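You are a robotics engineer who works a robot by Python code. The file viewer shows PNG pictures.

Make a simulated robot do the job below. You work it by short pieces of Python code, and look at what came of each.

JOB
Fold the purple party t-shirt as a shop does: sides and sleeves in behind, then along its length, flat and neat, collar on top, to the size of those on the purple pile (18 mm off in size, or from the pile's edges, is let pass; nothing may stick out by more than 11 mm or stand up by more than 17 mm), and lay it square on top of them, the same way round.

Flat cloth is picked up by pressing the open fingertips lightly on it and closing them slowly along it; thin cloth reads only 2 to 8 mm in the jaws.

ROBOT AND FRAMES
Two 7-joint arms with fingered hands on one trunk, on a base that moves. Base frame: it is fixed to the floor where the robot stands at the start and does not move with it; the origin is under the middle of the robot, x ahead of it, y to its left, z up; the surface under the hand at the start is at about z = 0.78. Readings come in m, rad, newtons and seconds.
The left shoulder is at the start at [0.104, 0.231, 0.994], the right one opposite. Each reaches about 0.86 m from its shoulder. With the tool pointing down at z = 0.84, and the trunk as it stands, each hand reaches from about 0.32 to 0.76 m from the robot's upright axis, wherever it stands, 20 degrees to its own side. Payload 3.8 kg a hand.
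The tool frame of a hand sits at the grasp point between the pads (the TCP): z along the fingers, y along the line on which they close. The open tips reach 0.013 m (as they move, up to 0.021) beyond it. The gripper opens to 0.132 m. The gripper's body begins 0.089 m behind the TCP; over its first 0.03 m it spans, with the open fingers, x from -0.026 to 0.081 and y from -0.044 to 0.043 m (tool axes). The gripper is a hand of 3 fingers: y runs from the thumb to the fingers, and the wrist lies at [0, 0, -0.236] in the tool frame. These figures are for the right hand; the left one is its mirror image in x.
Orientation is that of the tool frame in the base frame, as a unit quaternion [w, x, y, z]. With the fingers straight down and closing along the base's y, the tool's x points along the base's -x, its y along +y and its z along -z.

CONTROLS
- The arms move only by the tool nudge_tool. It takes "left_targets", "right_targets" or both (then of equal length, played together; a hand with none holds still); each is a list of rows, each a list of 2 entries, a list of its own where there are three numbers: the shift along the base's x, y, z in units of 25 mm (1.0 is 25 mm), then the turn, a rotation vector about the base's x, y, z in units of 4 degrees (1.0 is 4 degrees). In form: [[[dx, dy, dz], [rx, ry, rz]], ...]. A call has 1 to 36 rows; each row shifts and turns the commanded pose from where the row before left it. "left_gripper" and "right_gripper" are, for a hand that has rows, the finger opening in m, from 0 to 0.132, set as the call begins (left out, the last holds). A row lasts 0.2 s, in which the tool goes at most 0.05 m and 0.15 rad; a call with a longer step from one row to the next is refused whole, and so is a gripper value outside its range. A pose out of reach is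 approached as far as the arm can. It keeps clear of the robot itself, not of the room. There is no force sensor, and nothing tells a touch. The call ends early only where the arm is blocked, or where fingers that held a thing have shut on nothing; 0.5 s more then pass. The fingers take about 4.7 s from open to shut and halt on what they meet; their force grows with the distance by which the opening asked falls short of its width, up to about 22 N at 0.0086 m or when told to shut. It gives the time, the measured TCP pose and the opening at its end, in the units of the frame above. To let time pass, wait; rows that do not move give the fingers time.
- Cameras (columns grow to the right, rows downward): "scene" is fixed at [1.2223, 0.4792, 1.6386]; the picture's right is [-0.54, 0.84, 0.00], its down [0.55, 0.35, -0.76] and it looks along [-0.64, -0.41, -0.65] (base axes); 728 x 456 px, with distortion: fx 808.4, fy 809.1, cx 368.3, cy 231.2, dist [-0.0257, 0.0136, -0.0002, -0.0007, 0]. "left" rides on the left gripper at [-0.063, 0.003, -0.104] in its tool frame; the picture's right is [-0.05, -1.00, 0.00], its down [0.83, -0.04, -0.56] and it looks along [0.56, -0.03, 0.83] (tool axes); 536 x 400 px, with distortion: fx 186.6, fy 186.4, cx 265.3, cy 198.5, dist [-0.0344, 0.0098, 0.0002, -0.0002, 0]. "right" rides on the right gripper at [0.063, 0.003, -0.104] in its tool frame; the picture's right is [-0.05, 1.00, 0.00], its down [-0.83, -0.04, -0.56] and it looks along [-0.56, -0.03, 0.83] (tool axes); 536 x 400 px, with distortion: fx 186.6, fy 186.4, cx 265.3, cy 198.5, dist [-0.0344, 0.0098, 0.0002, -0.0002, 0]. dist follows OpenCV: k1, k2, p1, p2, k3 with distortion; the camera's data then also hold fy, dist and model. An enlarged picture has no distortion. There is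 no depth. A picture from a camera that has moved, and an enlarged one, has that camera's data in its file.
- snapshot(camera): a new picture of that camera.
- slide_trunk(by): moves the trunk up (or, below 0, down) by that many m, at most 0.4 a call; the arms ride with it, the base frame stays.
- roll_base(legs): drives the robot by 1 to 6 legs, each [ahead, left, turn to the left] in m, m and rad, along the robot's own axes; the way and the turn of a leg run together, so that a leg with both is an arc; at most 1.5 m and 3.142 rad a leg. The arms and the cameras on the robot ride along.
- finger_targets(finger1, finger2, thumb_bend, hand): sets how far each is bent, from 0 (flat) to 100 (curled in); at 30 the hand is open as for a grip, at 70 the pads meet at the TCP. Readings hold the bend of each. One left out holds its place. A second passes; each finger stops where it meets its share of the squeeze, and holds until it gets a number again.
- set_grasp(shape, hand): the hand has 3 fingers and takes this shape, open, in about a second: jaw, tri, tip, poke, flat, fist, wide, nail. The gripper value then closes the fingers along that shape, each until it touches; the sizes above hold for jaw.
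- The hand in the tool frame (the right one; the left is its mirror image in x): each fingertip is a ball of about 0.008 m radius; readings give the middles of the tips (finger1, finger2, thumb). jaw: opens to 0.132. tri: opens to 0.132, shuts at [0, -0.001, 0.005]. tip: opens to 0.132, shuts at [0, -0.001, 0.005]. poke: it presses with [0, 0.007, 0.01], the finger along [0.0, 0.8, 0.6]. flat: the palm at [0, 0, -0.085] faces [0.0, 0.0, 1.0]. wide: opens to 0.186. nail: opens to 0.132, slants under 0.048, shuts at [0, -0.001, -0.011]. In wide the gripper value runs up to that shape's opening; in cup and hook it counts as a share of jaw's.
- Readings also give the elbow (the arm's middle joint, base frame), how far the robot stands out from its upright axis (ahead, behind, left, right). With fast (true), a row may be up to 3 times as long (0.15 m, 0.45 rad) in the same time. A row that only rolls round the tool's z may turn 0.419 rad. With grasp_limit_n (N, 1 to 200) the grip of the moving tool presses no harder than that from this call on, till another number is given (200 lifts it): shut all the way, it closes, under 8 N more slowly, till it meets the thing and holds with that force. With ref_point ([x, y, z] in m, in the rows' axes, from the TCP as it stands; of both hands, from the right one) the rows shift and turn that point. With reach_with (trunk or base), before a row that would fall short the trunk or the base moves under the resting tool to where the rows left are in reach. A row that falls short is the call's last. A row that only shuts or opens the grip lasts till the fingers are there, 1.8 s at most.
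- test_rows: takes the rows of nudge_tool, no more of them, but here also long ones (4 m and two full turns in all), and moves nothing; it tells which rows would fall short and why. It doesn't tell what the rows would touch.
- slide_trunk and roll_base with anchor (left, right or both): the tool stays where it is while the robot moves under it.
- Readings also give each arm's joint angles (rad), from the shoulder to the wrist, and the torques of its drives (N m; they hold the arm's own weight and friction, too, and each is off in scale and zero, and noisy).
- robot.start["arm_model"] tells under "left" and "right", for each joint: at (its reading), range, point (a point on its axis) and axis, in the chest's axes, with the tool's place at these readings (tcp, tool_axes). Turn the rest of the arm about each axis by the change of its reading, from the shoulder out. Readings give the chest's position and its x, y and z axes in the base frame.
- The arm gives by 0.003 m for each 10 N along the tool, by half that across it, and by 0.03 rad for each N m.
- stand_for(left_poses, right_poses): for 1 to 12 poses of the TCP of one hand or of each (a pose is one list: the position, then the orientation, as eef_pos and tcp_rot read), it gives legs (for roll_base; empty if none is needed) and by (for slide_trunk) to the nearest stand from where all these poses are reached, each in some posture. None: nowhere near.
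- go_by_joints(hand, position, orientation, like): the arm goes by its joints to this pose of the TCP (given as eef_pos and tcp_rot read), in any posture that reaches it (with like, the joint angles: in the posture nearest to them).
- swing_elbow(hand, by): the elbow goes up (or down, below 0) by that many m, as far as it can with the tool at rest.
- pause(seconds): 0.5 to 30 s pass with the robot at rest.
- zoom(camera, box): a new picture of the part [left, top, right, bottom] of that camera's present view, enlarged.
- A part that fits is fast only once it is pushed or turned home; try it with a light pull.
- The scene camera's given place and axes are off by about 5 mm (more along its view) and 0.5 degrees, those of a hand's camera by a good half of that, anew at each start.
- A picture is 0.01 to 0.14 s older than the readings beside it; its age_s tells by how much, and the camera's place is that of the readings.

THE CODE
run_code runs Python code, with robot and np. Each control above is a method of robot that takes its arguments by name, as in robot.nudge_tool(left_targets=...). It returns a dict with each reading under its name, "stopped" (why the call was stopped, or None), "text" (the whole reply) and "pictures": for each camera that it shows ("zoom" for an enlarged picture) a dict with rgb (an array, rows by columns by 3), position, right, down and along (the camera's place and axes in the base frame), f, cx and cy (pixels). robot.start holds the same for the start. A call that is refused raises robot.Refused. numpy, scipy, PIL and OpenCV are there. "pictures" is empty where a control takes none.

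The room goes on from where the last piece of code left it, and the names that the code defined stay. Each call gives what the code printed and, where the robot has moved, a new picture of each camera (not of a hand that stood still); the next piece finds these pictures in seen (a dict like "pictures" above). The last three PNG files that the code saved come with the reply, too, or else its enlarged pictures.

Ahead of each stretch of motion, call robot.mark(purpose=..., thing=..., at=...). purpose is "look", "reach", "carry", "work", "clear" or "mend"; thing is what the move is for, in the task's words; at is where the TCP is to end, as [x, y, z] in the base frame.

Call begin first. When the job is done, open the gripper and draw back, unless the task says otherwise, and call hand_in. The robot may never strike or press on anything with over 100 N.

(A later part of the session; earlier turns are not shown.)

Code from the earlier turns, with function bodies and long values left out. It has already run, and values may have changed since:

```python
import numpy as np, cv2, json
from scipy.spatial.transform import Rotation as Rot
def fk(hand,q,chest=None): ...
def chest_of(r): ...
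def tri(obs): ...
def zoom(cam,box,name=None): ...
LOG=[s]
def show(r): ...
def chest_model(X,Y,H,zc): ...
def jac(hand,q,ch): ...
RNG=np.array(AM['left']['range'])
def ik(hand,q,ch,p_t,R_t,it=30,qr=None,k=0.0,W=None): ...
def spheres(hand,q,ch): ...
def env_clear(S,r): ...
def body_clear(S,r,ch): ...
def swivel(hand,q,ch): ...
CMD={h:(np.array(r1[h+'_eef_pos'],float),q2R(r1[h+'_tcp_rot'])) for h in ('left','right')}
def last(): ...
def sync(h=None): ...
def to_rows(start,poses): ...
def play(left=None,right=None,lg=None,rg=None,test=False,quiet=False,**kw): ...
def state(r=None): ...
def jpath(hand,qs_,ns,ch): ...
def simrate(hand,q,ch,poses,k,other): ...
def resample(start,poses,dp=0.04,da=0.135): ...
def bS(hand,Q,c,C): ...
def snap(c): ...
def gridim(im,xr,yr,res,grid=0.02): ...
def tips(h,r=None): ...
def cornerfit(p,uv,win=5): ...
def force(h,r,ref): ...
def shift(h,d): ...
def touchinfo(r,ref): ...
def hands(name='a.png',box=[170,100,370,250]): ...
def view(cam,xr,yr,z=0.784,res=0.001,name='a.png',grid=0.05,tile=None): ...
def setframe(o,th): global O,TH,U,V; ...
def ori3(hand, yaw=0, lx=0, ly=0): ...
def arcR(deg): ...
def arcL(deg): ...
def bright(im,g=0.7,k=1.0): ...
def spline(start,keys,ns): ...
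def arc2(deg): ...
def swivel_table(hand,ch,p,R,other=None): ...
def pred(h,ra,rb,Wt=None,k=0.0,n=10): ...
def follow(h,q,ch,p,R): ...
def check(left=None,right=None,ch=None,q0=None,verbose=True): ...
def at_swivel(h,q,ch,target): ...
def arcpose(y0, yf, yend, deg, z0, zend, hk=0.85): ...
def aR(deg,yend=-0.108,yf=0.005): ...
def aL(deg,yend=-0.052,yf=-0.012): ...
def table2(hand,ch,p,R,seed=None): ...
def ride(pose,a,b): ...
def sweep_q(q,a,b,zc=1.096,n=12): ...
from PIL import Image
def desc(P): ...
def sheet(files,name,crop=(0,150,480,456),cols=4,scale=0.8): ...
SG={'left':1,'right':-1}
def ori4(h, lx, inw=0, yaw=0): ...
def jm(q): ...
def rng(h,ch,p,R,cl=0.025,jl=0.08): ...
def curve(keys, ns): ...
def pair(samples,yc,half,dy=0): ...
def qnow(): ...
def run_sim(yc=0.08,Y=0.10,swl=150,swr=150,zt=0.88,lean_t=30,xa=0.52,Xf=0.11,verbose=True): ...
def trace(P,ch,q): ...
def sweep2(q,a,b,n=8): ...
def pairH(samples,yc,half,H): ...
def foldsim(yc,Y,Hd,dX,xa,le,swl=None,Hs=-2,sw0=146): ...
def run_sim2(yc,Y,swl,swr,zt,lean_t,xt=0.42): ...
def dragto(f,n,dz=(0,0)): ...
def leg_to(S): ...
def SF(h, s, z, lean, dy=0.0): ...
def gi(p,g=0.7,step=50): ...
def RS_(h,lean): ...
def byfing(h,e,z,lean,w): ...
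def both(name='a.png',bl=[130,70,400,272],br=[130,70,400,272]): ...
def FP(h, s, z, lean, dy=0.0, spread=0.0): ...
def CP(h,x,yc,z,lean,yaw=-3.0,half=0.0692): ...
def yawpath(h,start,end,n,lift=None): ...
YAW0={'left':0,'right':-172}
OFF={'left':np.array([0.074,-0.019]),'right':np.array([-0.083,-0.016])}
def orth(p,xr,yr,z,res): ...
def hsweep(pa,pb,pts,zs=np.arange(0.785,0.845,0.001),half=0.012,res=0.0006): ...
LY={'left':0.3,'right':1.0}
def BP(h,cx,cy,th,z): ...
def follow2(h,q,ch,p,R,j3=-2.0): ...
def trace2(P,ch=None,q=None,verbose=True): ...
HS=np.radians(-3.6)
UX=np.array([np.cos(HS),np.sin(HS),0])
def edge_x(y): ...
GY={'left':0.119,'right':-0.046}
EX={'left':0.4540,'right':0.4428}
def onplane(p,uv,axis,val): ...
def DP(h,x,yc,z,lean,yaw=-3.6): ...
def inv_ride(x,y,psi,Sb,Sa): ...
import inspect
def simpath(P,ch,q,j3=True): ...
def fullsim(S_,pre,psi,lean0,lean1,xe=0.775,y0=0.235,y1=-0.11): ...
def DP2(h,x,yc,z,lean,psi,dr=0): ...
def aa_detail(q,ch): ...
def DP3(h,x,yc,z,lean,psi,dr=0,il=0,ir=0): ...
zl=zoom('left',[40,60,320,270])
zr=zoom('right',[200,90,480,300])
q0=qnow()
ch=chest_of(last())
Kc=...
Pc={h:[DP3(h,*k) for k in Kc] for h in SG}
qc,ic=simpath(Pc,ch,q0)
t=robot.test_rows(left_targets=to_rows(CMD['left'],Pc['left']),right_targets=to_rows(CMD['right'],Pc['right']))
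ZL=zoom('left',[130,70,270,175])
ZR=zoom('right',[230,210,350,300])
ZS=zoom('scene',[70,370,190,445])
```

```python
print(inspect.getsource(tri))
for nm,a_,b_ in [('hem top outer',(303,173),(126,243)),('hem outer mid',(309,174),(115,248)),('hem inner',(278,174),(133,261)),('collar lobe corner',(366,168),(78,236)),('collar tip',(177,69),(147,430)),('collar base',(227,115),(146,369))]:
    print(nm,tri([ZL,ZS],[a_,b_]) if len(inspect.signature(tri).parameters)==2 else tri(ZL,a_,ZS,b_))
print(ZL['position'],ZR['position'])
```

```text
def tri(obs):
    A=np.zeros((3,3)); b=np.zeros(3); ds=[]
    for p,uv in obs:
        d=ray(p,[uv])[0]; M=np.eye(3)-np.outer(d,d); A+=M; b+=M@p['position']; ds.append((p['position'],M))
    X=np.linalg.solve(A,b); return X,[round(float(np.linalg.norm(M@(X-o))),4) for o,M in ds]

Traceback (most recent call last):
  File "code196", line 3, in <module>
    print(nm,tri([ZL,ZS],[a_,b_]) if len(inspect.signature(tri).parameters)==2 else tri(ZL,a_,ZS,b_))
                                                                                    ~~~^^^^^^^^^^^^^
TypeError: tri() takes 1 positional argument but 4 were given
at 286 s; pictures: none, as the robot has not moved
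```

```python
for nm,a_,b_ in [('hem top outer',(303,173),(126,243)),('hem outer mid',(309,174),(115,248)),('hem inner',(278,174),(133,261)),('collar lobe corner',(366,168),(78,236)),('collar tip',(177,69),(147,430)),('collar base',(227,115),(146,369))]:
    X,e=tri([(ZL,a_),(ZS,b_)]); print(nm,X.round(4),e)
X,e=tri([(ZL,(303,173)),(ZR,(166,290))]); print(X.round(4),e)
print(ZL['position'],ZR['position'])
Z2=zoom('scene',[76,396,116,421]); Z3=zoom('left',[185,100,241,142]); Image.fromarray(gi(Z2,0.9)).save('a.png'); Image.fromarray(gi(Z3,0.9)).save('b.png')
_=view('scene',(0.6,0.95),(-0.22,0.28),z=0.792,res=0.0005,name='c.png')
```

```text
hem top outer [ 0.8909 -0.1559  0.7982] [0.002, 0.002]
hem outer mid [ 0.8916 -0.1574  0.7974] [0.0009, 0.0009]
hem inner [ 0.8922 -0.1506  0.7988] [0.0007, 0.0007]
collar lobe corner [ 0.8918 -0.1702  0.7924] [0.001, 0.001]
collar tip [ 0.9133 -0.1281  0.7825] [0.0001, 0.0001]
collar base [ 0.9038 -0.1379  0.7849] [0.0001, 0.0001]
[ 0.8923 -0.15    0.7981] [0.0063, 0.0063]
[ 0.9211 -0.1937  0.9741] [ 0.6273 -0.1972  0.9749]
at 286 s; pictures: a.png, b.png, c.png
```

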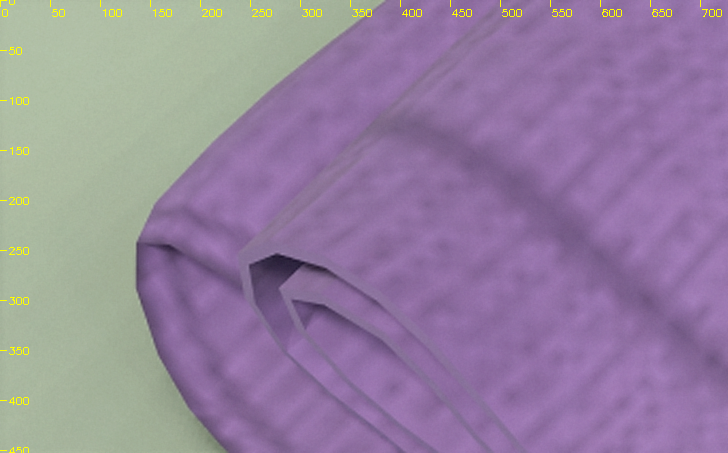

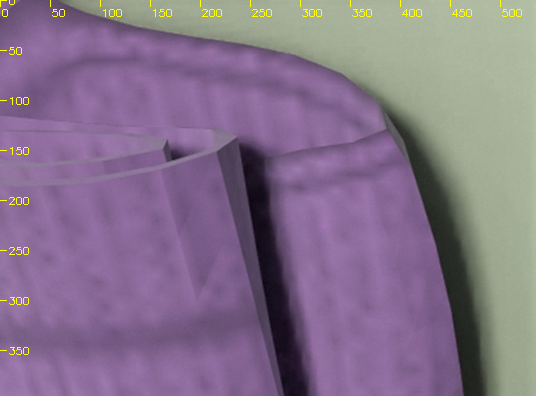

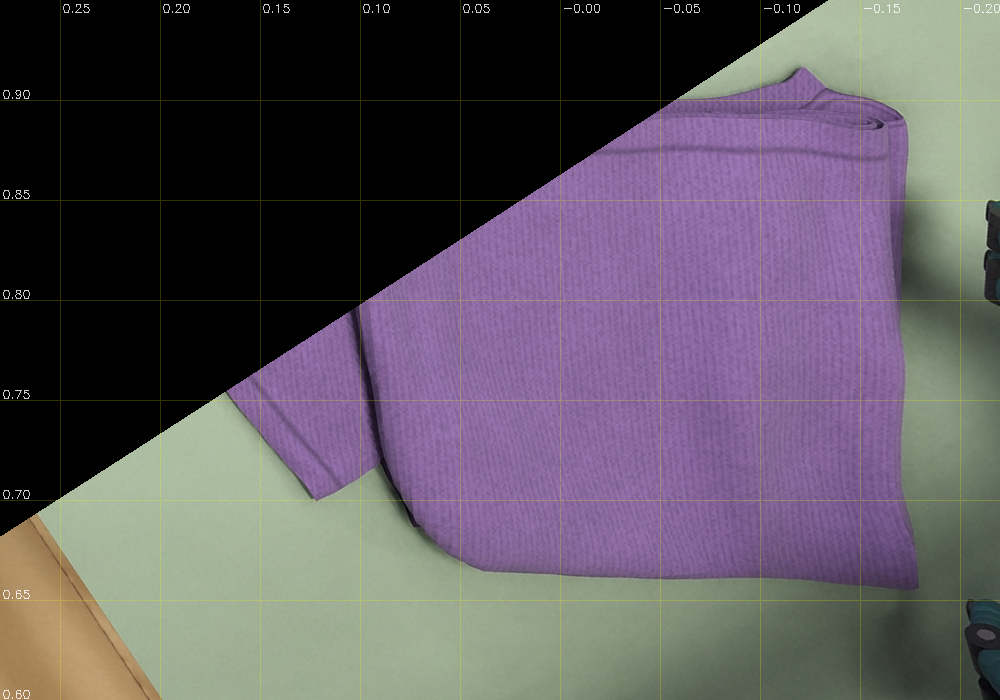

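```python
print(GY,EX,np.degrees(HS),UX,OFF,YAW0,LY)
for i,r in enumerate(LOG):
    if 'left_eef_pos' not in r: continue
    ch_=chest_of(r)
    print(i,r['t'],'B',np.round(r['robot x, y, heading'],2),round(r['chest position'][2],2),'L',np.round(r['left_eef_pos'],3),r['left_opening'],round(swivel('left',r['left_joint angles'],ch_)),'R',np.round(r['right_eef_pos'],3),r['right_opening'],round(swivel('right',r['right_joint angles'],ch_)),np.round(r['right_elbow'],2))
```

```text
5 0.832] 0.0 141 R [0.622 0.093 0.876] 0.0 122 [ 0.7  -0.27  1.23]
58 136.6 B [ 0.32 -0.02 -0.03] 1.1 L [ 0.966 -0.036  0.815] 0.0 141 R [ 0.622 -0.091  0.822] 0.0 112 [ 0.58 -0.53  1.12]
59 142.0 B [ 0.32 -0.02 -0.03] 1.1 L [ 1.    -0.09   0.921] 0.0317 124 R [ 0.624 -0.118  0.825] 0.0 112 [ 0.54 -0.55  1.11]
60 143.2 B [ 0.32 -0.02 -0.03] 1.1 L [ 1.   -0.09  0.92] 0.0317 124 R [ 0.636 -0.138  0.825] 0.0 112 [ 0.53 -0.55  1.11]
61 147.7 B [ 0.32 -0.02 -0.03] 1.1 L [ 1.   -0.09  0.92] 0.0317 124 R [ 0.701 -0.126  0.9  ] 0.0223 108 [ 0.66 -0.42  1.2 ]
62 148.9 B [ 0.32 -0.02 -0.03] 1.1 L [ 1.   -0.09  0.92] 0.0317 124 R [ 0.617 -0.092  0.841] 0.0223 108 [ 0.7  -0.36  1.17]
63 149.8 B [ 0.32 -0.02 -0.03] 1.1 L [ 1.   -0.09  0.92] 0.0317 124 R [ 0.617 -0.093  0.841] 0.0269 108 [ 0.7  -0.36  1.17]
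64 151.2 B [ 0.32 -0.02 -0.03] 1.1 L [ 1.    -0.09   0.921] 0.0317 124 R [ 0.617 -0.092  0.802] 0.0267 108 [ 0.7  -0.35  1.15]
65 151.8 B [ 0.32 -0.02 -0.03] 1.1 L [ 1.   -0.09  0.92] 0.0317 124 R [ 0.617 -0.092  0.803] 0.0267 108 [ 0.71 -0.34  1.15]
66 152.8 B [ 0.32 -0.02 -0.03] 1.1 L [ 1.    -0.09   0.921] 0.0317 124 R [ 0.617 -0.092  0.803] 0.0464 108 [ 0.71 -0.34  1.15]
67 153.7 B [ 0.32 -0.02 -0.03] 1.1 L [ 1.    -0.09   0.921] 0.0317 124 R [ 0.617 -0.092  0.803] 0.0632 108 [ 0.71 -0.34  1.15]
68 154.6 B [ 0.32 -0.02 -0.03] 1.1 L [ 1.    -0.09   0.921] 0.0317 124 R [ 0.617 -0.091  0.803] 0.08 108 [ 0.71 -0.34  1.15]
69 156.6 B [ 0.32 -0.02 -0.03] 1.1 L [ 1.   -0.09  0.92] 0.0317 124 R [ 0.751 -0.16   0.91 ] 0.0802 107 [ 0.65 -0.44  1.2 ]
70 158.1 B [ 0.32 -0.02 -0.03] 1.1 L [ 1.   -0.09  0.92] 0.0317 124 R [ 0.751 -0.161  0.911] 0.0802 134 [ 0.62 -0.38  1.31]
71 159.0 B [ 0.32 -0.02 -0.03] 1.1 L [ 1.    -0.09   0.921] 0.0317 135 R [ 0.75  -0.161  0.911] 0.0802 135 [ 0.62 -0.38  1.31]
72 162.2 B [ 0.32 -0.02 -0.03] 1.1 L [ 0.93  -0.109  0.812] 0.0019 126 R [ 0.761 -0.093  0.818] 0.0141 126 [ 0.67 -0.38  1.22]
73 163.6 B [ 0.32 -0.02 -0.03] 1.1 L [ 0.93  -0.109  0.8  ] 0.0019 125 R [ 0.76  -0.089  0.803] 0.0038 128 [ 0.68 -0.37  1.21]
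74 164.1 B [ 0.32 -0.02 -0.03] 1.1 L [ 0.931 -0.109  0.799] 0.0019 124 R [ 0.76  -0.089  0.802] 0.004 128 [ 0.68 -0.37  1.21]
75 164.6 B [ 0.32 -0.02 -0.03] 1.1 L [ 0.931 -0.109  0.797] 0.0019 124 R [ 0.76  -0.088  0.801] 0.0038 128 [ 0.68 -0.37  1.21]
76 165.1 B [ 0.32 -0.02 -0.03] 1.1 L [ 0.93  -0.109  0.796] 0.0019 124 R [ 0.76  -0.089  0.8  ] 0.0038 128 [ 0.68 -0.37  1.21]
77 165.8 B [ 0.32 -0.02 -0.03] 1.1 L [ 0.93  -0.109  0.795] 0.0019 124 R [ 0.761 -0.089  0.799] 0.004 128 [ 0.68 -0.37  1.21]
78 167.3 B [ 0.32 -0.02 -0.03] 1.1 L [ 0.904 -0.079  0.796] 0.0029 129 R [ 0.735 -0.058  0.8  ] 0.0044 130 [ 0.69 -0.34  1.22]
79 168.4 B [ 0.32 -0.02 -0.03] 1.1 L [ 0.903 -0.078  0.869] 0.0023 128 R [ 0.733 -0.058  0.873] 0.1176 132 [ 0.67 -0.3   1.27]
80 170.0 B [ 0.19  0.02 -0.03] 1.1 L [ 0.776 -0.034  0.87 ] 0.0023 129 R [ 0.605 -0.014  0.873] 0.1281 132 [ 0.55 -0.26  1.27]
81 171.9 B [ 0.19  0.02 -0.03] 1.1 L [ 0.85  -0.079  0.805] 0.0023 130 R [ 0.562 -0.082  0.809] 0.1281 133 [ 0.55 -0.3   1.25]
82 172.6 B [ 0.19  0.02 -0.03] 1.1 L [ 0.85  -0.079  0.798] 0.0021 130 R [ 0.562 -0.083  0.8  ] 0.1281 133 [ 0.55 -0.29  1.25]
83 173.4 B [ 0.19  0.02 -0.03] 1.1 L [ 0.85  -0.078  0.797] 0.0023 130 R [ 0.562 -0.082  0.798] 0.1273 133 [ 0.55 -0.29  1.24]
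84 175.1 B [ 0.19  0.02 -0.03] 1.1 L [ 0.85  -0.079  0.798] 0.0019 130 R [ 0.55  -0.06   0.798] 0.1315 134 [ 0.56 -0.27  1.25]
85 177.7 B [ 0.19  0.02 -0.03] 1.1 L [ 0.803 -0.005  0.798] 0.0023 138 R [0.499 0.036 0.798] 0.1319 133 [ 0.56 -0.17  1.24]
86 179.1 B [ 0.19  0.02 -0.03] 1.1 L [ 0.777 -0.002  0.799] 0.0029 140 R [0.472 0.036 0.798] 0.1321 133 [ 0.56 -0.16  1.24]
87 183.2 B [ 0.19  0.02 -0.03] 1.1 L [0.639 0.068 0.869] 0.0745 134 R [ 0.627 -0.073  0.87 ] 0.0756 133 [ 0.54 -0.28  1.28]
88 185.1 B [ 0.    0.06 -0.02] 1.1 L [0.444 0.104 0.87 ] 0.0745 134 R [ 0.434 -0.037  0.87 ] 0.0756 133 [ 0.35 -0.25  1.28]
89 187.6 B [ 0.    0.06 -0.02] 1.1 L [0.468 0.099 0.788] 0.0884 131 R [ 0.458 -0.036  0.788] 0.0888 128 [ 0.4  -0.2   1.16]
90 189.9 B [ 0.    0.06 -0.02] 1.1 L [0.49  0.096 0.841] 0.0884 132 R [ 0.48  -0.036  0.841] 0.0888 130 [ 0.38 -0.22  1.21]
91 192.9 B [ 0.    0.06 -0.02] 1.1 L [0.477 0.097 0.81 ] 0.0267 133 R [ 0.467 -0.035  0.811] 0.0267 128 [ 0.37 -0.26  1.22]
92 195.1 B [ 0.    0.06 -0.02] 1.1 L [0.471 0.098 0.806] 0.0 129 R [ 0.462 -0.034  0.807] 0.0 126 [ 0.37 -0.27  1.21]
93 196.4 B [ 0.    0.06 -0.02] 1.1 L [0.471 0.097 0.807] 0.0 129 R [ 0.462 -0.034  0.807] 0.0 147 [ 0.36 -0.21  1.27]
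94 197.6 B [ 0.    0.06 -0.02] 1.1 L [0.472 0.098 0.807] 0.0 149 R [ 0.462 -0.034  0.807] 0.0 146 [ 0.36 -0.21  1.27]
95 200.8 B [ 0.    0.06 -0.02] 1.1 L [0.481 0.1   1.029] 0.0 126 R [ 0.472 -0.039  1.03 ] 0.0 124 [ 0.3  -0.29  1.32]
96 204.1 B [ 0.    0.06 -0.02] 1.1 L [0.499 0.1   0.975] 0.0 125 R [ 0.491 -0.038  0.975] 0.0 124 [ 0.33 -0.28  1.29]
97 206.2 B [ 0.15  0.03 -0.02] 1.1 L [0.652 0.073 0.974] 0.0 125 R [ 0.644 -0.065  0.974] 0.0 124 [ 0.48 -0.31  1.29]
98 212.1 B [ 0.15  0.03 -0.02] 1.1 L [0.45  0.081 0.938] 0.0 125 R [ 0.443 -0.057  0.938] 0.0 124 [ 0.47 -0.33  1.29]
99 215.3 B [ 0.15  0.03 -0.02] 1.1 L [0.598 0.047 0.957] 0.0 127 R [ 0.592 -0.091  0.957] 0.0 123 [ 0.47 -0.34  1.29]
100 217.5 B [ 0.15  0.03 -0.02] 1.1 L [0.598 0.048 0.957] 0.0 148 R [ 0.591 -0.091  0.957] 0.0 123 [ 0.47 -0.34  1.29]
101 220.3 B [ 0.15  0.03 -0.02] 1.1 L [0.708 0.073 0.85 ] 0.0 133 R [ 0.701 -0.065  0.851] 0.0 123 [ 0.55 -0.25  1.18]
102 222.3 B [ 0.15  0.03 -0.02] 1.1 L [0.742 0.075 0.817] 0.0 133 R [ 0.735 -0.064  0.816] 0.0 123 [ 0.55 -0.22  1.13]
103 226.1 B [ 0.15  0.03 -0.02] 1.1 L [0.809 0.072 0.896] 0.0695 137 R [ 0.802 -0.067  0.896] 0.0695 127 [ 0.54 -0.24  1.21]
104 226.1 B [ 0.15  0.03 -0.02] 1.1 L [0.809 0.072 0.896] 0.0695 137 R [ 0.802 -0.067  0.896] 0.0695 127 [ 0.54 -0.24  1.21]
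105 229.4 B [ 0.15  0.03 -0.02] 1.1 L [ 0.745 -0.016  0.835] 0.0853 124 R [ 0.589 -0.009  0.835] 0.0844 145 [ 0.51 -0.2   1.28]
106 230.8 B [ 0.15  0.03 -0.02] 1.1 L [ 0.745 -0.016  0.807] 0.0853 124 R [ 0.589 -0.009  0.809] 0.0844 147 [ 0.51 -0.19  1.27]
107 231.4 B [ 0.15  0.03 -0.02] 1.1 L [ 0.745 -0.016  0.803] 0.0855 124 R [ 0.589 -0.009  0.806] 0.0857 147 [ 0.51 -0.19  1.27]
108 233.9 B [ 0.15  0.03 -0.02] 1.1 L [0.723 0.028 0.802] 0.0867 130 R [ 0.586 -0.045  0.804] 0.0867 142 [ 0.52 -0.24  1.26]
109 239.5 B [ 0.15  0.03 -0.02] 1.1 L [0.559 0.08  0.802] 0.0884 142 R [ 0.546 -0.075  0.804] 0.0865 133 [ 0.51 -0.29  1.24]
110 244.0 B [ 0.15  0.03 -0.02] 1.1 L [0.52  0.108 0.802] 0.0869 137 R [ 0.508 -0.048  0.803] 0.0817 134 [ 0.52 -0.26  1.25]
111 247.2 B [ 0.15  0.03 -0.02] 1.1 L [0.601 0.093 0.884] 0.0882 134 R [ 0.591 -0.073  0.885] 0.0846 132 [ 0.49 -0.3   1.29]
112 248.9 B [-0.    0.05 -0.01] 1.1 L [0.448 0.119 0.885] 0.0882 134 R [ 0.438 -0.047  0.885] 0.0846 132 [ 0.34 -0.27  1.29]
113 251.5 B [-0.    0.05 -0.01] 1.1 L [0.476 0.118 0.783] 0.105 128 R [ 0.465 -0.047  0.783] 0.1042 129 [ 0.4  -0.21  1.14]
114 254.3 B [-0.    0.05 -0.01] 1.1 L [0.459 0.119 0.804] 0.0502 127 R [ 0.446 -0.046  0.804] 0.05 127 [ 0.4  -0.2   1.15]
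115 256.9 B [-0.    0.05 -0.01] 1.1 L [0.445 0.12  0.803] 0.0092 126 R [ 0.433 -0.045  0.803] 0.008 126 [ 0.4  -0.2   1.14]
116 262.3 B [-0.    0.05 -0.01] 1.1 L [0.72  0.108 1.01 ] 0.0092 129 R [ 0.71  -0.058  1.009] 0.0082 127 [ 0.35 -0.27  1.25]
117 267.4 B [-0.    0.05 -0.01] 1.1 L [0.609 0.174 1.024] 0.009 115 R [0.443 0.175 1.024] 0.0082 126 [ 0.34 -0.1   1.28]
118 271.6 B [ 0.32 -0.   -0.1 ] 1.1 L [0.934 0.065 1.023] 0.009 115 R [0.768 0.081 1.024] 0.0082 126 [ 0.64 -0.19  1.28]
119 275.1 B [ 0.32 -0.   -0.1 ] 1.1 L [0.888 0.231 1.131] 0.0088 114 R [0.72 0.24 1.13] 0.0082 130 [ 0.59 -0.12  1.32]
120 282.9 B [ 0.32 -0.   -0.1 ] 1.1 L [ 0.862 -0.114  0.82 ] 0.0088 122 R [ 0.696 -0.105  0.82 ] 0.0082 124 [ 0.63 -0.41  1.22]
121 286.1 B [ 0.32 -0.   -0.1 ] 1.1 L [ 0.858 -0.2    0.87 ] 0.0598 114 R [ 0.691 -0.19   0.87 ] 0.0596 127 [ 0.6  -0.41  1.27]
at 286 s; pictures: none, as the robot has not moved
```

```python
print(GY,EX,np.degrees(HS),UX,OFF,YAW0,LY)
for i in (88,89,91,92,95): print(i,np.round(LOG[i]['left_joint angles'],2),np.round(LOG[i]['right_joint angles'],2))
```

```text
{'left': 0.119, 'right': -0.046} {'left': 0.454, 'right': 0.4428} -3.6 [ 0.99802673 -0.06279052  0.        ] {'left': array([ 0.074, -0.019]), 'right': array([-0.083, -0.016])} {'left': 0, 'right': -172} {'left': 0.3, 'right': 1.0}
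88 [ 2.52  0.78 -2.09  2.3  -2.    0.99  2.11] [ 2.52  0.84 -2.1   2.36 -2.    1.05  2.21]
89 [ 2.2   0.53 -2.19  2.26 -2.63  1.4   2.54] [ 2.15  0.6  -2.17  2.31 -2.6   1.5   2.58]
91 [ 2.38  0.72 -2.11  1.97 -1.66  0.83  1.68] [ 2.32  0.84 -2.06  2.06 -1.74  0.92  1.79]
92 [ 2.3   0.73 -2.03  1.81 -1.33  0.92  1.32] [ 2.26  0.85 -2.01  1.9  -1.41  0.95  1.46]
95 [ 2.67  0.91 -1.88  1.78 -1.04  1.27  1.16] [ 2.69  1.02 -1.9   1.87 -1.07  1.28  1.27]
at 286 s; pictures: none, as the robot has not moved
```

```python
def natq(h,ch,pose,sw=127,seed=None):
    seed=np.array(seed if seed is not None else [2.3,0.75,-2.0,1.9,-1.4,0.95,0.0])
    best=None
    for j7 in ([seed[6]] if seed[6]!=0 else [0.0,1.8,-1.8]):
        s=seed.copy(); s[6]=j7
        q,e=ik(h,s,ch,np.asarray(pose[0],float),pose[1].as_matrix(),it=40)
        if e<1e-3 and q[5]>0: best=q; break
    if best is None: return None
    q=best
    for _ in range(25):
        s0=swivel(h,q,ch)
        if abs(s0-sw)<1.5: break
        n=np.linalg.svd(jac(h,q,ch)[3])[2][-1]; ds=(swivel(h,q+0.01*n,ch)-s0)/0.01
        st=np.clip((sw-s0)/ds,-0.15,0.15); qn=q+st*n
        if (qn>RNG[:,1]).any() or (qn<RNG[:,0]).any(): break
        q2,e=ik(h,qn,ch,np.asarray(pose[0],float),pose[1].as_matrix(),it=6)
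        if e>1e-3: break
        q=q2
    return q
def ev(h,S_,pose,zc=1.097,sw=127):
    ch=chest_model(S_[0],S_[1],np.radians(S_[2]),zc); q=natq(h,ch,pose,sw)
    if q is None: return 'X'
    S=spheres(h,q,ch); c=env_clear(*S); return '%.3f%s b%.2f j4 %.2f sw%d'%(c[0],c[1],body_clear(*S,ch),q[3],swivel(h,q,ch))
yc=-0.075
poses={'A_R':('right',(np.array([0.42,yc-0.065,0.81]),ori3('right',0,35,0))),
 'Dbehind_R':('right',(np.array([0.405,yc-0.069,0.78]),RS_('right',50))),
 'Dclose_R':('right',(np.array([0.425,yc-0.069,0.80]),RS_('right',45))),
 'Dup_R':('right',(np.array([0.47,yc-0.069,1.0]),RS_('right',10))),
 'Dbehind_L':('left',(np.array([0.41,yc+0.069,0.78]),RS_('left',50))),
 'B_L':('left',(np.array([0.43,yc+0.015,0.80]),ori3('left',0,0,0)))}
for S_ in [(0.0,0.055,-1),(0.03,0.055,-1),(0.03,0.10,-8),(0.03,0.15,-15),(0.06,0.15,-10),(0.06,0.20,-20),(0.0,0.1,0),(0.05,0.1,0),(0.0,0.0,5)]:
    print(S_); 
    for k,(h,p_) in poses.items(): print('    ',k,ev(h,S_,p_))
```

```text
(0.0, 0.055, -1)
     A_R X
     Dbehind_R X
     Dclose_R X
     Dup_R -0.052door6 b0.20 j4 2.04 sw127
     Dbehind_L 0.082table16 b0.01 j4 2.09 sw127
     B_L 0.079table16 b0.09 j4 1.50 sw126
(0.03, 0.055, -1)
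     A_R X
     Dbehind_R X
     Dclose_R X
     Dup_R -0.060door6 b0.20 j4 2.15 sw127
     Dbehind_L 0.082table16 b-0.01 j4 2.13 sw127
     B_L 0.079table16 b0.09 j4 1.61 sw126
(0.03, 0.1, -8)
     A_R X
     Dbehind_R X
     Dclose_R X
     Dup_R -0.033door6 b0.20 j4 2.05 sw127
     Dbehind_L 0.082table16 b0.00 j4 2.06 sw126
     B_L 0.079table16 b0.09 j4 1.57 sw126
(0.03, 0.15, -15)
     A_R -0.051door6 b0.15 j4 2.47 sw127
     Dbehind_R X
     Dclose_R -0.063door6 b0.13 j4 2.51 sw91
     Dup_R -0.001door6 b0.19 j4 1.93 sw125
     Dbehind_L 0.082table16 b0.02 j4 1.95 sw127
     B_L 0.073lid5 b0.09 j4 1.50 sw126
(0.06, 0.15, -10)
     A_R X
     Dbehind_R X
     Dclose_R X
     Dup_R -0.018door6 b0.20 j4 2.12 sw123
     Dbehind_L 0.082table16 b-0.00 j4 1.92 sw127
     B_L 0.067lid5 b0.07 j4 1.48 sw126
(0.06, 0.2, -20)
     A_R -0.030door6 b0.17 j4 2.45 sw128
     Dbehind_R 0.080table16 b0.12 j4 2.47 sw38
     Dclose_R -0.068door6 b0.15 j4 2.49 sw100
     Dup_R 0.034door6 b0.19 j4 1.92 sw127
     Dbehind_L 0.082table16 b0.03 j4 1.83 sw126
     B_L 0.054lid4 b0.08 j4 1.45 sw126
(0.0, 0.1, 0)
     A_R X
     Dbehind_R X
     Dclose_R X
     Dup_R -0.039door6 b0.21 j4 2.06 sw122
     Dbehind_L 0.082table16 b0.03 j4 1.93 sw127
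     B_L 0.079table16 b0.06 j4 1.30 sw126
(0.05, 0.1, 0)
     A_R X
     Dbehind_R X
     Dclose_R X
     Dup_R -0.069door6 b0.21 j4 2.24 sw115
     Dbehind_L 0.082table16 b-0.02 j4 2.00 sw126
     B_L 0.079table16 b0.06 j4 1.48 sw126
(0.0, 0.0, 5)
     A_R X
     Dbehind_R X
     Dclose_R X
     Dup_R -0.079door6 b0.20 j4 2.10 sw126
     Dbehind_L 0.082table16 b0.01 j4 2.19 sw127
     B_L 0.079table16 b0.09 j4 1.57 sw126
at 286 s; pictures: none, as the robot has not moved
```

```python
q0=qnow(); ch=chest_of(last())
def HP(h,x,y,z,yaw,lx=0,ly=0): return (np.array([x,y,z]),ori3(h,yaw,lx,ly))
def hp_of(h):
    p,R=CMD[h]; z=R.as_matrix()[:,2]; 
    from scipy.optimize import least_squares
    best=None
    for y0 in (-170,-90,0,90,170):
        s=least_squares(lambda v:(ori3(h,*v)*R.inv()).as_rotvec(),[y0,0,0])
        if s.cost<1e-10 and abs(s.x[1])<90 and abs(s.x[2])<90: best=s.x; break
    return (*p,*best)
print(np.round(hp_of('left'),3),np.round(hp_of('right'),3))
def path(h,keys,ns): return [HP(h,*k) for k in curve(keys,ns)]
l0=hp_of('left'); r0=list(hp_of('right')); r0[3]=r0[3]-360 if r0[3]>0 else r0[3]
PL=path('left',[l0,(0.835,-0.02,0.875,20,0,0),(0.822,0.083,0.825,35,0,0)],[8,7])
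PR=path('right',[r0,(0.693,-0.08,0.875,-165,0,0),(0.697,-0.02,0.825,-168,0,1.5)],[8,7])
q1,i1=simpath({'left':PL,'right':PR},ch,q0); print(i1,q1)
DL=path('left',[(0.822,0.083,0.825,35,0,0),(0.822,0.083,0.798,35,0,0),(0.822,0.157,0.798,33,0,0)],[3,8]); DR=path('right',[(0.697,-0.02,0.825,-168,0,1.5),(0.697,-0.02,0.8,-168,0,1.5),(0.694,0.059,0.8,-170,0,1.5)],[3,8])
q2,i2=simpath({'left':DL,'right':DR},ch,q1); print(i2,q2)
t=robot.test_rows(left_targets=to_rows(CMD['left'],PL+DL),right_targets=to_rows(CMD['right'],PR+DR)); print(t['text'])
```

```text
[ 0.859 -0.2    0.87  -3.6   -0.251 -3.992] [   0.691   -0.19     0.87  -163.6      1.129   -3.837]
{'L': (-0.019, 'lidhandle4@14'), 'R': (0.045, 'lever0@0'), 'body': 0.081, 'aa': 0.062, 'em': {'left': 0, 'right': 0}, 'j7': 2.96} {'left': array([ 2.20637331,  0.98584926, -1.93342256,  1.81487124, -1.33629882,  1.0660355 ,  0.30141662]), 'right': array([ 2.33024902,  0.62061034, -1.8867096 ,  1.9753468 , -1.36871697,  0.96514518,  2.96465788])}
{'L': (-0.036, 'lidhandle3@10'), 'R': (0.044, 'lever0@1'), 'body': 0.086, 'aa': 0.071, 'em': {'left': 0, 'right': 0}, 'j7': 3.0} {'left': array([ 2.14952649,  1.15342871, -1.99854568,  1.87890351, -1.4114053 ,  1.0094219 ,  0.16463445]), 'right': array([ 2.40467145,  0.33062725, -1.96150622,  1.75909892, -1.22538328,  0.85322114,  3.00035038])}
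every row is in reach
left fingertips at the last pose, as now bent (base frame): [[0.811, 0.195, 0.793], [0.791, 0.181, 0.793], [0.843, 0.124, 0.794]]
right fingertips at the last pose, as now bent (base frame): [[0.675, 0.094, 0.796], [0.698, 0.098, 0.796], [0.7, 0.021, 0.795]]
at 286 s; pictures: scene
```

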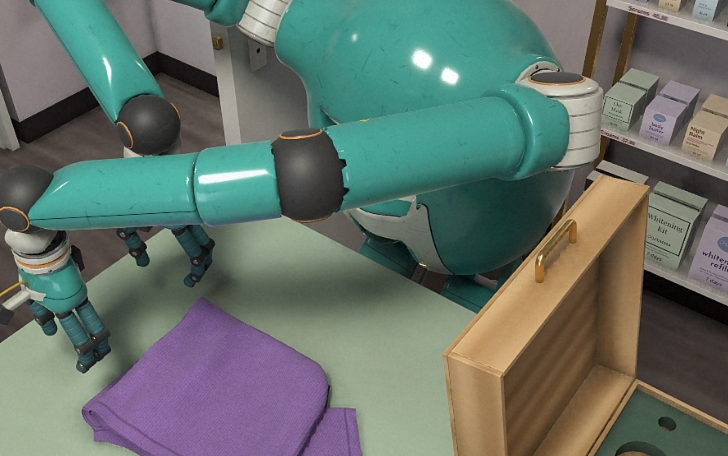

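```python
S0=(0.3213,-0.0002,np.degrees(-0.099))
poses={'pressL0':('left',HP('left',0.822,0.083,0.8,35)),'pressL1':('left',HP('left',0.822,0.157,0.8,33)),'cornerL':('left',HP('left',0.875,0.175,0.8,175)),'cornerL_lean':('left',HP('left',0.875,0.175,0.8,175,10,0)),
 'liftL':('left',HP('left',0.76,0.175,0.99,130,10,0)),'sleeveL':('left',HP('left',0.77,0.235,0.8,0,0,10)),'cornerR':('right',HP('right',0.875,-0.075,0.8,0,-10,0)),'pressR':('right',HP('right',0.695,0.059,0.8,-160))}
for S_,zc in [(S0,1.097),(S0,1.18),((0.2,0.01,-4),1.097),((0.2,0.01,-4),1.18)]:
    print(S_,zc)
    for k,(h,p_) in poses.items(): print('    %-13s'%k,' | '.join(ev(h,S_,p_,zc,sw) for sw in (115,130,145,160)))
```

```text
(0.3213, -0.0002, np.float64(-5.672282171795151)) 1.097
    pressL0       -0.045lidhandle4 b0.18 j4 1.83 sw115 | -0.002lidhandle4 b0.17 j4 1.83 sw130 | 0.019lid0 b0.16 j4 1.82 sw144 | 0.020lid0 b0.14 j4 1.81 sw155
    pressL1       -0.048lidhandle3 b0.20 j4 1.91 sw115 | -0.020lidhandle3 b0.19 j4 1.90 sw130 | 0.012lidhandle3 b0.18 j4 1.90 sw144 | 0.013lidhandle3 b0.18 j4 1.90 sw145
    cornerL       -0.051lidhandle3 b0.20 j4 1.69 sw115 | -0.026lidhandle3 b0.19 j4 1.69 sw130 | 0.002lidhandle3 b0.18 j4 1.68 sw143 | 0.010lidhandle3 b0.17 j4 1.68 sw148
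    cornerL_lean  -0.046lidhandle3 b0.20 j4 1.87 sw115 | -0.022lidhandle3 b0.20 j4 1.86 sw130 | 0.007lidhandle3 b0.18 j4 1.86 sw145 | 0.007lidhandle3 b0.18 j4 1.85 sw145
    liftL         0.013lid1 b0.21 j4 2.26 sw116 | 0.022lid1 b0.21 j4 2.25 sw122 | 0.022lid1 b0.21 j4 2.25 sw122 | 0.022lid1 b0.21 j4 2.25 sw122
    sleeveL       -0.052lid10 b0.21 j4 2.13 sw115 | -0.031lidhandle9 b0.20 j4 2.13 sw128 | -0.008lidhandle9 b0.19 j4 2.12 sw142 | -0.008lidhandle9 b0.19 j4 2.12 sw142
    cornerR       0.047lever0 b0.12 j4 1.06 sw114 | 0.048lever0 b0.12 j4 1.06 sw129 | 0.049lever0 b0.10 j4 1.05 sw144 | 0.050lever0 b0.09 j4 1.05 sw159
    pressR        0.048lever0 b0.10 j4 1.76 sw116 | 0.050lever0 b0.09 j4 1.76 sw129 | 0.051lever0 b0.07 j4 1.76 sw144 | 0.052lever0 b0.04 j4 1.75 sw159
(0.3213, -0.0002, np.float64(-5.672282171795151)) 1.18
    pressL0       -0.004lidhandle5 b0.17 j4 1.65 sw115 | 0.038lidhandle4 b0.16 j4 1.65 sw129 | 0.067lid0 b0.15 j4 1.64 sw144 | 0.069lid0 b0.13 j4 1.63 sw159
    pressL1       -0.019lid9 b0.19 j4 1.73 sw115 | 0.009lid10 b0.18 j4 1.73 sw130 | 0.033lid10 b0.17 j4 1.72 sw144 | 0.045lid10 b0.16 j4 1.72 sw152
    cornerL       -0.025lid9 b0.19 j4 1.50 sw115 | -0.002lid10 b0.18 j4 1.50 sw129 | 0.019lid10 b0.17 j4 1.49 sw144 | 0.034lid10 b0.16 j4 1.49 sw155
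    cornerL_lean  -0.026lid10 b0.19 j4 1.69 sw115 | -0.006lid10 b0.19 j4 1.68 sw130 | 0.016lid10 b0.17 j4 1.68 sw144 | 0.032lid10 b0.16 j4 1.67 sw154
    liftL         0.043lid17 b0.21 j4 2.27 sw115 | 0.043lid17 b0.20 j4 2.26 sw128 | 0.043lid17 b0.19 j4 2.25 sw137 | 0.043lid17 b0.19 j4 2.25 sw137
    sleeveL       -0.039lid10 b0.20 j4 1.96 sw115 | -0.018lidhandle9 b0.20 j4 1.95 sw130 | 0.008lid10 b0.18 j4 1.94 sw145 | 0.012lid11 b0.18 j4 1.94 sw148
    cornerR       0.053door0 b0.10 j4 0.74 sw114 | 0.054door0 b0.09 j4 0.74 sw129 | 0.054door0 b0.09 j4 0.74 sw143 | 0.054door0 b0.08 j4 0.73 sw159
    pressR        0.054door0 b0.09 j4 1.60 sw114 | 0.055door0 b0.07 j4 1.60 sw129 | 0.056door0 b0.06 j4 1.59 sw143 | 0.056door0 b0.03 j4 1.59 sw159
(0.2, 0.01, -4) 1.097
    pressL0       -0.029lidhandle6 b0.16 j4 1.17 sw115 | -0.001lidhandle6 b0.15 j4 1.17 sw129 | 0.032lid3 b0.14 j4 1.17 sw144 | 0.052lid3 b0.12 j4 1.16 sw159
    pressL1       -0.053lidhandle7 b0.18 j4 1.28 sw114 | -0.029lidhandle7 b0.17 j4 1.27 sw130 | 0.007lidhandle7 b0.16 j4 1.27 sw144 | 0.033lidhandle5 b0.15 j4 1.27 sw156
    cornerL       -0.048lidhandle6 b0.16 j4 0.91 sw114 | -0.035lidhandle6 b0.16 j4 0.91 sw129 | -0.008lidhandle6 b0.15 j4 0.91 sw144 | 0.013lidhandle6 b0.14 j4 0.90 sw155
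    cornerL_lean  -0.058lidhandle7 b0.18 j4 1.22 sw115 | -0.039lidhandle7 b0.17 j4 1.21 sw129 | -0.006lidhandle7 b0.16 j4 1.21 sw144 | 0.015lidhandle7 b0.15 j4 1.20 sw153
    liftL         0.043lid17 b0.20 j4 1.77 sw115 | 0.043lid17 b0.19 j4 1.76 sw130 | 0.043lid17 b0.17 j4 1.75 sw144 | 0.043lid17 b0.18 j4 1.75 sw140
    sleeveL       -0.047lid9 b0.20 j4 1.58 sw115 | -0.042lidhandle8 b0.19 j4 1.58 sw129 | -0.012lidhandle8 b0.17 j4 1.57 sw143 | -0.002lidhandle9 b0.17 j4 1.57 sw148
    cornerR       X | X | X | X
    pressR        0.017lever0 b0.10 j4 1.35 sw114 | 0.019lever0 b0.09 j4 1.35 sw130 | 0.022lever0 b0.08 j4 1.34 sw144 | 0.024lever0 b0.06 j4 1.34 sw159
(0.2, 0.01, -4) 1.18
    pressL0       0.008lidhandle6 b0.13 j4 0.90 sw115 | 0.031lidhandle6 b0.13 j4 0.89 sw129 | 0.059lidhandle6 b0.12 j4 0.89 sw144 | 0.079table16 b0.11 j4 0.89 sw158
    pressL1       -0.033lidhandle6 b0.16 j4 1.03 sw114 | -0.006lidhandle7 b0.15 j4 1.03 sw128 | 0.023lidhandle7 b0.15 j4 1.02 sw144 | 0.049lidhandle8 b0.14 j4 1.02 sw159
    cornerL       0.002lid6 b0.13 j4 0.46 sw114 | 0.012lid6 b0.13 j4 0.46 sw129 | 0.023lid6 b0.12 j4 0.45 sw143 | 0.034lid6 b0.12 j4 0.45 sw159
    cornerL_lean  -0.040lidhandle6 b0.16 j4 0.95 sw114 | -0.012lidhandle7 b0.15 j4 0.94 sw129 | 0.012lidhandle7 b0.15 j4 0.94 sw144 | 0.035lid9 b0.14 j4 0.94 sw158
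    liftL         0.043lid17 b0.20 j4 1.74 sw115 | 0.043lid17 b0.19 j4 1.74 sw130 | 0.043lid17 b0.17 j4 1.73 sw144 | 0.043lid17 b0.17 j4 1.73 sw147
    sleeveL       -0.054lidhandle8 b0.18 j4 1.38 sw115 | -0.025lidhandle8 b0.18 j4 1.38 sw130 | -0.000lidhandle9 b0.17 j4 1.37 sw144 | 0.017lidhandle9 b0.16 j4 1.37 sw154
    cornerR       X | X | X | X
    pressR        0.061door0 b0.09 j4 1.14 sw116 | 0.061door0 b0.08 j4 1.14 sw129 | 0.062door0 b0.07 j4 1.13 sw144 | 0.062door0 b0.05 j4 1.13 sw159
at 286 s; pictures: none, as the robot has not moved
```

```python
def TB(x,y,th=-8,c0=(0.913,-0.081),c1=(0.908,-0.06)):
    v=Rot.from_euler('z',th,degrees=True).apply([x-c0[0],y-c0[1],0]); return c1[0]+v[0],c1[1]+v[1]
print(TB(0.885,0.115),TB(0.892,-0.157),TB(0.79,0.197),TB(0.66,-0.07))
poses={'pressL0':('left',HP('left',0.845,0.01,0.8,25)),'pressL1':('left',HP('left',*TB(0.845,0.01),0.8,17)),
 'cornerL':('left',HP('left',0.89,0.125,0.8,82,0,0)),'cornerL_lean':('left',HP('left',0.89,0.125,0.8,82,0,15)),
 'liftL':('left',HP('left',0.76,0.14,0.99,50,10,10)),'cornerR':('right',HP('right',0.86,-0.12,0.8,-8,-12,0)),'liftR':('right',HP('right',0.72,-0.10,0.99,-8,0,0))}
for S_,zc in [(S0,1.097),(S0,1.14),(S0,1.18)]:
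    print(S_,zc)
    for k,(h,p_) in poses.items(): print('    %-13s'%k,' | '.join(ev(h,S_,p_,zc,sw) for sw in (115,130,145)))
poses={'layR':('right',HP('right',0.41,-0.05,0.815,-9,40,0)),'layR20':('right',HP('right',0.41,-0.05,0.815,-9,20,0)),'layL':('left',HP('left',0.46,0.18,0.83,-9,20,0)),'flapL':('left',HP('left',0.43,0.03,0.80,-99,0,0)),
 'midR':('right',HP('right',0.50,-0.06,0.97,-9,20,0)),'behindR':('right',(np.array([0.395,-0.05,0.78]),RS_('right',50))),'behindL':('left',(np.array([0.41,0.088,0.78]),RS_('left',50))),'upR':('right',(np.array([0.47,-0.06,1.0]),RS_('right',10)))}
for S_,zc in [((0,0.055,-1),1.097),((0,0.055,-1),1.18),((0.0,0.08,-5),1.18),((0.03,0.08,-5),1.18)]:
    print(S_,zc)
    for k,(h,p_) in poses.items(): print('    %-13s'%k,' | '.join(ev(h,S_,p_,zc,sw) for sw in (115,130,145)))
```

```text
(np.float64(0.9075504218634088), np.float64(0.1379893883002296)) (np.float64(0.8766272148834621), np.float64(-0.13233773810419797)) (np.float64(0.8248871496116851), np.float64(0.23241281452824464)) (np.float64(0.6589930827189434), np.float64(-0.013896256700946172))
(0.3213, -0.0002, np.float64(-5.672282171795151)) 1.097
    pressL0       -0.011lidhandle5 b0.16 j4 1.60 sw114 | 0.017lid0 b0.15 j4 1.60 sw129 | 0.019lid0 b0.13 j4 1.59 sw144
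    pressL1       -0.026lidhandle5 b0.17 j4 1.63 sw116 | 0.012lidhandle4 b0.16 j4 1.62 sw129 | 0.019lid0 b0.14 j4 1.61 sw144
    cornerL       -0.055lidhandle4 b0.19 j4 1.58 sw115 | -0.015lidhandle4 b0.18 j4 1.58 sw130 | 0.015lidhandle3 b0.16 j4 1.57 sw144
    cornerL_lean  -0.036lidhandle5 b0.17 j4 1.49 sw115 | 0.004lidhandle5 b0.16 j4 1.49 sw131 | 0.018lid0 b0.15 j4 1.48 sw144
    liftL         0.014lid1 b0.18 j4 2.20 sw115 | 0.024lid0 b0.18 j4 2.19 sw130 | 0.025lid0 b0.18 j4 2.18 sw134
    cornerR       0.046lever0 b0.14 j4 1.19 sw114 | 0.048lever0 b0.14 j4 1.19 sw129 | 0.049lever0 b0.12 j4 1.18 sw143
    liftR         0.051lever0 b0.16 j4 2.00 sw115 | 0.052lever0 b0.16 j4 2.00 sw130 | 0.052lever0 b0.15 j4 1.99 sw144
(0.3213, -0.0002, np.float64(-5.672282171795151)) 1.14
    pressL0       0.004lidhandle5 b0.15 j4 1.51 sw114 | 0.036lid0 b0.14 j4 1.51 sw129 | 0.038lid0 b0.13 j4 1.50 sw144
    pressL1       -0.012lidhandle5 b0.16 j4 1.54 sw114 | 0.030lidhandle4 b0.15 j4 1.53 sw129 | 0.038lid0 b0.14 j4 1.53 sw144
    cornerL       -0.032lidhandle5 b0.18 j4 1.49 sw115 | 0.004lidhandle4 b0.17 j4 1.49 sw129 | 0.033lidhandle3 b0.16 j4 1.48 sw144
    cornerL_lean  -0.018lidhandle5 b0.16 j4 1.39 sw116 | 0.017lidhandle5 b0.15 j4 1.39 sw129 | 0.037lid0 b0.14 j4 1.38 sw144
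    liftL         0.040lid0 b0.19 j4 2.20 sw115 | 0.045lid0 b0.19 j4 2.20 sw129 | 0.049lid0 b0.17 j4 2.19 sw145
    cornerR       0.055door0 b0.13 j4 1.07 sw114 | 0.055door0 b0.13 j4 1.07 sw129 | 0.056door0 b0.12 j4 1.06 sw144
    liftR         0.057door0 b0.17 j4 2.01 sw115 | 0.057door0 b0.16 j4 2.01 sw129 | 0.058door0 b0.14 j4 2.00 sw144
(0.3213, -0.0002, np.float64(-5.672282171795151)) 1.18
    pressL0       0.020lidhandle5 b0.14 j4 1.41 sw114 | 0.054lidhandle3 b0.14 j4 1.40 sw128 | 0.066lid0 b0.12 j4 1.40 sw144
    pressL1       0.006lidhandle5 b0.15 j4 1.43 sw114 | 0.044lidhandle5 b0.15 j4 1.43 sw128 | 0.066lid0 b0.13 j4 1.42 sw144
    cornerL       -0.014lidhandle5 b0.17 j4 1.38 sw115 | 0.022lidhandle5 b0.17 j4 1.38 sw129 | 0.052lidhandle3 b0.15 j4 1.37 sw144
    cornerL_lean  -0.003lidhandle5 b0.15 j4 1.27 sw115 | 0.033lidhandle5 b0.15 j4 1.27 sw129 | 0.061lidhandle3 b0.14 j4 1.27 sw143
    liftL         0.069lid0 b0.19 j4 2.19 sw115 | 0.074lid0 b0.18 j4 2.18 sw130 | 0.077lid0 b0.17 j4 2.17 sw145
    cornerR       0.053door0 b0.12 j4 0.92 sw114 | 0.054door0 b0.12 j4 0.91 sw128 | 0.054door0 b0.11 j4 0.91 sw144
    liftR         0.055door0 b0.17 j4 2.00 sw115 | 0.056door0 b0.16 j4 1.99 sw130 | 0.057door0 b0.14 j4 1.99 sw144
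(0, 0.055, -1) 1.097
    layR          0.070lever0 b0.04 j4 2.51 sw128 | 0.070lever0 b0.04 j4 2.51 sw130 | 0.073lever0 b0.04 j4 2.50 sw145
    layR20        0.004door6 b0.10 j4 2.36 sw115 | 0.043door6 b0.10 j4 2.36 sw130 | 0.075lever0 b0.10 j4 2.35 sw144
    layL          0.056lid10 b0.16 j4 2.27 sw115 | 0.066lid10 b0.16 j4 2.26 sw130 | 0.083lid11 b0.16 j4 2.25 sw145
    flapL         0.035lid6 b0.14 j4 1.79 sw115 | 0.079table16 b0.12 j4 1.79 sw129 | 0.079table16 b0.10 j4 1.78 sw144
    midR          -0.025door6 b0.19 j4 2.06 sw115 | 0.005door6 b0.18 j4 2.06 sw130 | 0.045door6 b0.16 j4 2.05 sw144
    behindR       0.041lever4 b0.01 j4 2.47 sw114 | 0.068lever0 b0.01 j4 2.46 sw130 | 0.069lever0 b0.01 j4 2.46 sw137
    behindL       0.011lid6 b0.01 j4 2.35 sw115 | 0.057lid6 b0.01 j4 2.35 sw128 | 0.087table16 b0.01 j4 2.34 sw145
    upR           -0.019door6 b0.19 j4 1.98 sw116 | 0.004door6 b0.18 j4 1.97 sw128 | 0.047door6 b0.16 j4 1.97 sw144
(0, 0.055, -1) 1.18
    layR          0.045door6 b0.07 j4 2.30 sw115 | 0.103table16 b0.07 j4 2.30 sw131 | 0.103table16 b0.07 j4 2.29 sw144
    layR20        0.015door6 b0.12 j4 2.19 sw115 | 0.061door6 b0.12 j4 2.19 sw130 | 0.101table16 b0.12 j4 2.18 sw144
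    layL          0.059lid10 b0.17 j4 2.11 sw116 | 0.067lid10 b0.17 j4 2.10 sw131 | 0.082lid11 b0.15 j4 2.10 sw144
    flapL         0.064lid7 b0.12 j4 1.62 sw115 | 0.079table16 b0.11 j4 1.61 sw129 | 0.079table16 b0.10 j4 1.61 sw144
    midR          -0.016door6 b0.18 j4 2.03 sw115 | 0.018door6 b0.17 j4 2.02 sw130 | 0.064door6 b0.15 j4 2.01 sw145
    behindR       0.093table16 b0.05 j4 2.21 sw124 | 0.093table16 b0.05 j4 2.20 sw130 | 0.093table16 b0.05 j4 2.20 sw142
    behindL       0.037lid6 b0.05 j4 2.11 sw115 | 0.080lid6 b0.05 j4 2.10 sw130 | 0.087table16 b0.05 j4 2.10 sw143
    upR           -0.013door6 b0.18 j4 1.98 sw115 | 0.017door6 b0.17 j4 1.97 sw130 | 0.061door6 b0.16 j4 1.96 sw144
(0.0, 0.08, -5) 1.18
    layR          0.029door6 b0.08 j4 2.29 sw115 | 0.085door6 b0.08 j4 2.29 sw131 | 0.103table16 b0.08 j4 2.28 sw144
    layR20        0.010door6 b0.13 j4 2.17 sw115 | 0.054door6 b0.13 j4 2.16 sw130 | 0.101table16 b0.13 j4 2.16 sw144
    layL          0.048lid10 b0.17 j4 2.14 sw115 | 0.058lid10 b0.17 j4 2.13 sw130 | 0.077lid10 b0.15 j4 2.13 sw144
    flapL         0.055lid7 b0.13 j4 1.62 sw115 | 0.079table16 b0.12 j4 1.62 sw129 | 0.079table16 b0.10 j4 1.61 sw144
    midR          -0.008door6 b0.18 j4 1.99 sw115 | 0.028door6 b0.17 j4 1.98 sw130 | 0.072door6 b0.15 j4 1.97 sw145
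    behindR       0.093table16 b0.06 j4 2.21 sw131 | 0.093table16 b0.06 j4 2.21 sw131 | 0.093table16 b0.06 j4 2.20 sw143
    behindL       0.032lid6 b0.05 j4 2.09 sw115 | 0.079lid6 b0.05 j4 2.09 sw128 | 0.087table16 b0.05 j4 2.08 sw145
    upR           -0.006door6 b0.18 j4 1.94 sw115 | 0.026door6 b0.17 j4 1.93 sw130 | 0.070door6 b0.15 j4 1.92 sw144
(0.03, 0.08, -5) 1.18
    layR          0.047door6 b0.05 j4 2.37 sw115 | 0.103table16 b0.05 j4 2.36 sw129 | 0.103table16 b0.05 j4 2.35 sw145
    layR20        0.016door6 b0.10 j4 2.26 sw115 | 0.064door6 b0.10 j4 2.26 sw130 | 0.101table16 b0.10 j4 2.25 sw144
    layL          0.037lid10 b0.14 j4 2.23 sw116 | 0.050lid10 b0.14 j4 2.23 sw131 | 0.070lid10 b0.14 j4 2.22 sw144
    flapL         0.047lid7 b0.13 j4 1.72 sw115 | 0.079table16 b0.11 j4 1.72 sw129 | 0.079table16 b0.09 j4 1.71 sw144
    midR          -0.015door6 b0.19 j4 2.10 sw115 | 0.021door6 b0.17 j4 2.10 sw130 | 0.068door6 b0.15 j4 2.09 sw145
    behindR       0.093table16 b0.04 j4 2.26 sw128 | 0.093table16 b0.04 j4 2.26 sw129 | 0.093table16 b0.04 j4 2.25 sw140
    behindL       0.029lid6 b0.02 j4 2.13 sw114 | 0.087table16 b0.02 j4 2.13 sw130 | 0.087table16 b0.02 j4 2.13 sw132
    upR           -0.012door6 b0.19 j4 2.05 sw115 | 0.020door6 b0.17 j4 2.05 sw130 | 0.066door6 b0.16 j4 2.04 sw144
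at 286 s; pictures: none, as the robot has not moved
```

```python
robot.mark(purpose='mend',thing='purple party t-shirt',at=[0.845,0.01,0.80])
r=robot.slide_trunk(by=0.08); show(r); sync(); state()
ch=chest_of(last()); print(chest_model(*last()['robot x, y, heading'],ch[0][2]),ch)
q=qnow(); qs=at_swivel('left',q['left'],ch,142); print(fk('left',q['left'],ch)[2][3],fk('left',qs,ch)[2][3],qs.round(2))
```

```text
stopped None t 287.9
left [0.8577, -0.1994, 1.0034] [0.048, 0.032, 0.997, -0.041] open 0.0598 bend [52.0, 52.0, 52.0] elbow [0.6171, 0.0232, 1.2219]
   q [1.967, -0.112, -1.499, 0.243, -1.274, 1.466, -0.792] tau [15.65, 5.64, 1.87, -2.66, -0.13, -0.11, 0.04]
right [0.6908, -0.1898, 0.9504] [0.006, -0.142, 0.989, -0.034] open 0.0596 bend [52.0, 52.0, 52.0] elbow [0.5681, -0.439, 1.262]
   q [1.752, 1.051, -1.557, 2.068, -1.503, 1.36, 2.546] tau [13.71, 3.73, 5.7, -0.46, -0.11, -0.02, -0.03]
robot x, y, heading [0.3214, -0.0001, -0.099]; stands out [0.63, 0.28, 0.32, 0.48]; chest position [0.3033, 0.0017, 1.1796]; chest axes [[0.9844, -0.0981, -0.146], [0.0992, 0.9951, -0.0003], [0.1453, -0.0142, 0.9893]]; trunk travel left (down, up) [-0.476, 0.006]; 
left sw 107 (0.088, 'lid0') body 0.021 err mm [0. 0. 0.] deg [0. 0. 0.]
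right sw 106 (0.032, 'door2') body 0.177 err mm [0. 0. 0.] deg [0. 0. 0.]
arm-arm 0.021
(array([ 0.34056752, -0.00200381,  1.1796    ]), array([[ 0.94828749,  0.09883836,  0.30163192],
       [-0.09418838,  0.9951035 , -0.0299595 ],
       [-0.30311613,  0.        ,  0.95295363]])) (array([0.3033, 0.0017, 1.1796]), array([[ 0.9844,  0.0992,  0.1453],
       [-0.0981,  0.9951, -0.0142],
       [-0.146 , -0.0003,  0.9893]]))
[0.6161248  0.02336657 1.22221959] [0.61366359 0.02096771 1.2264213 ] [ 2.04 -0.13 -2.08  0.24 -0.66  1.4  -0.84]
at 288 s; pictures: scene, right, left
```

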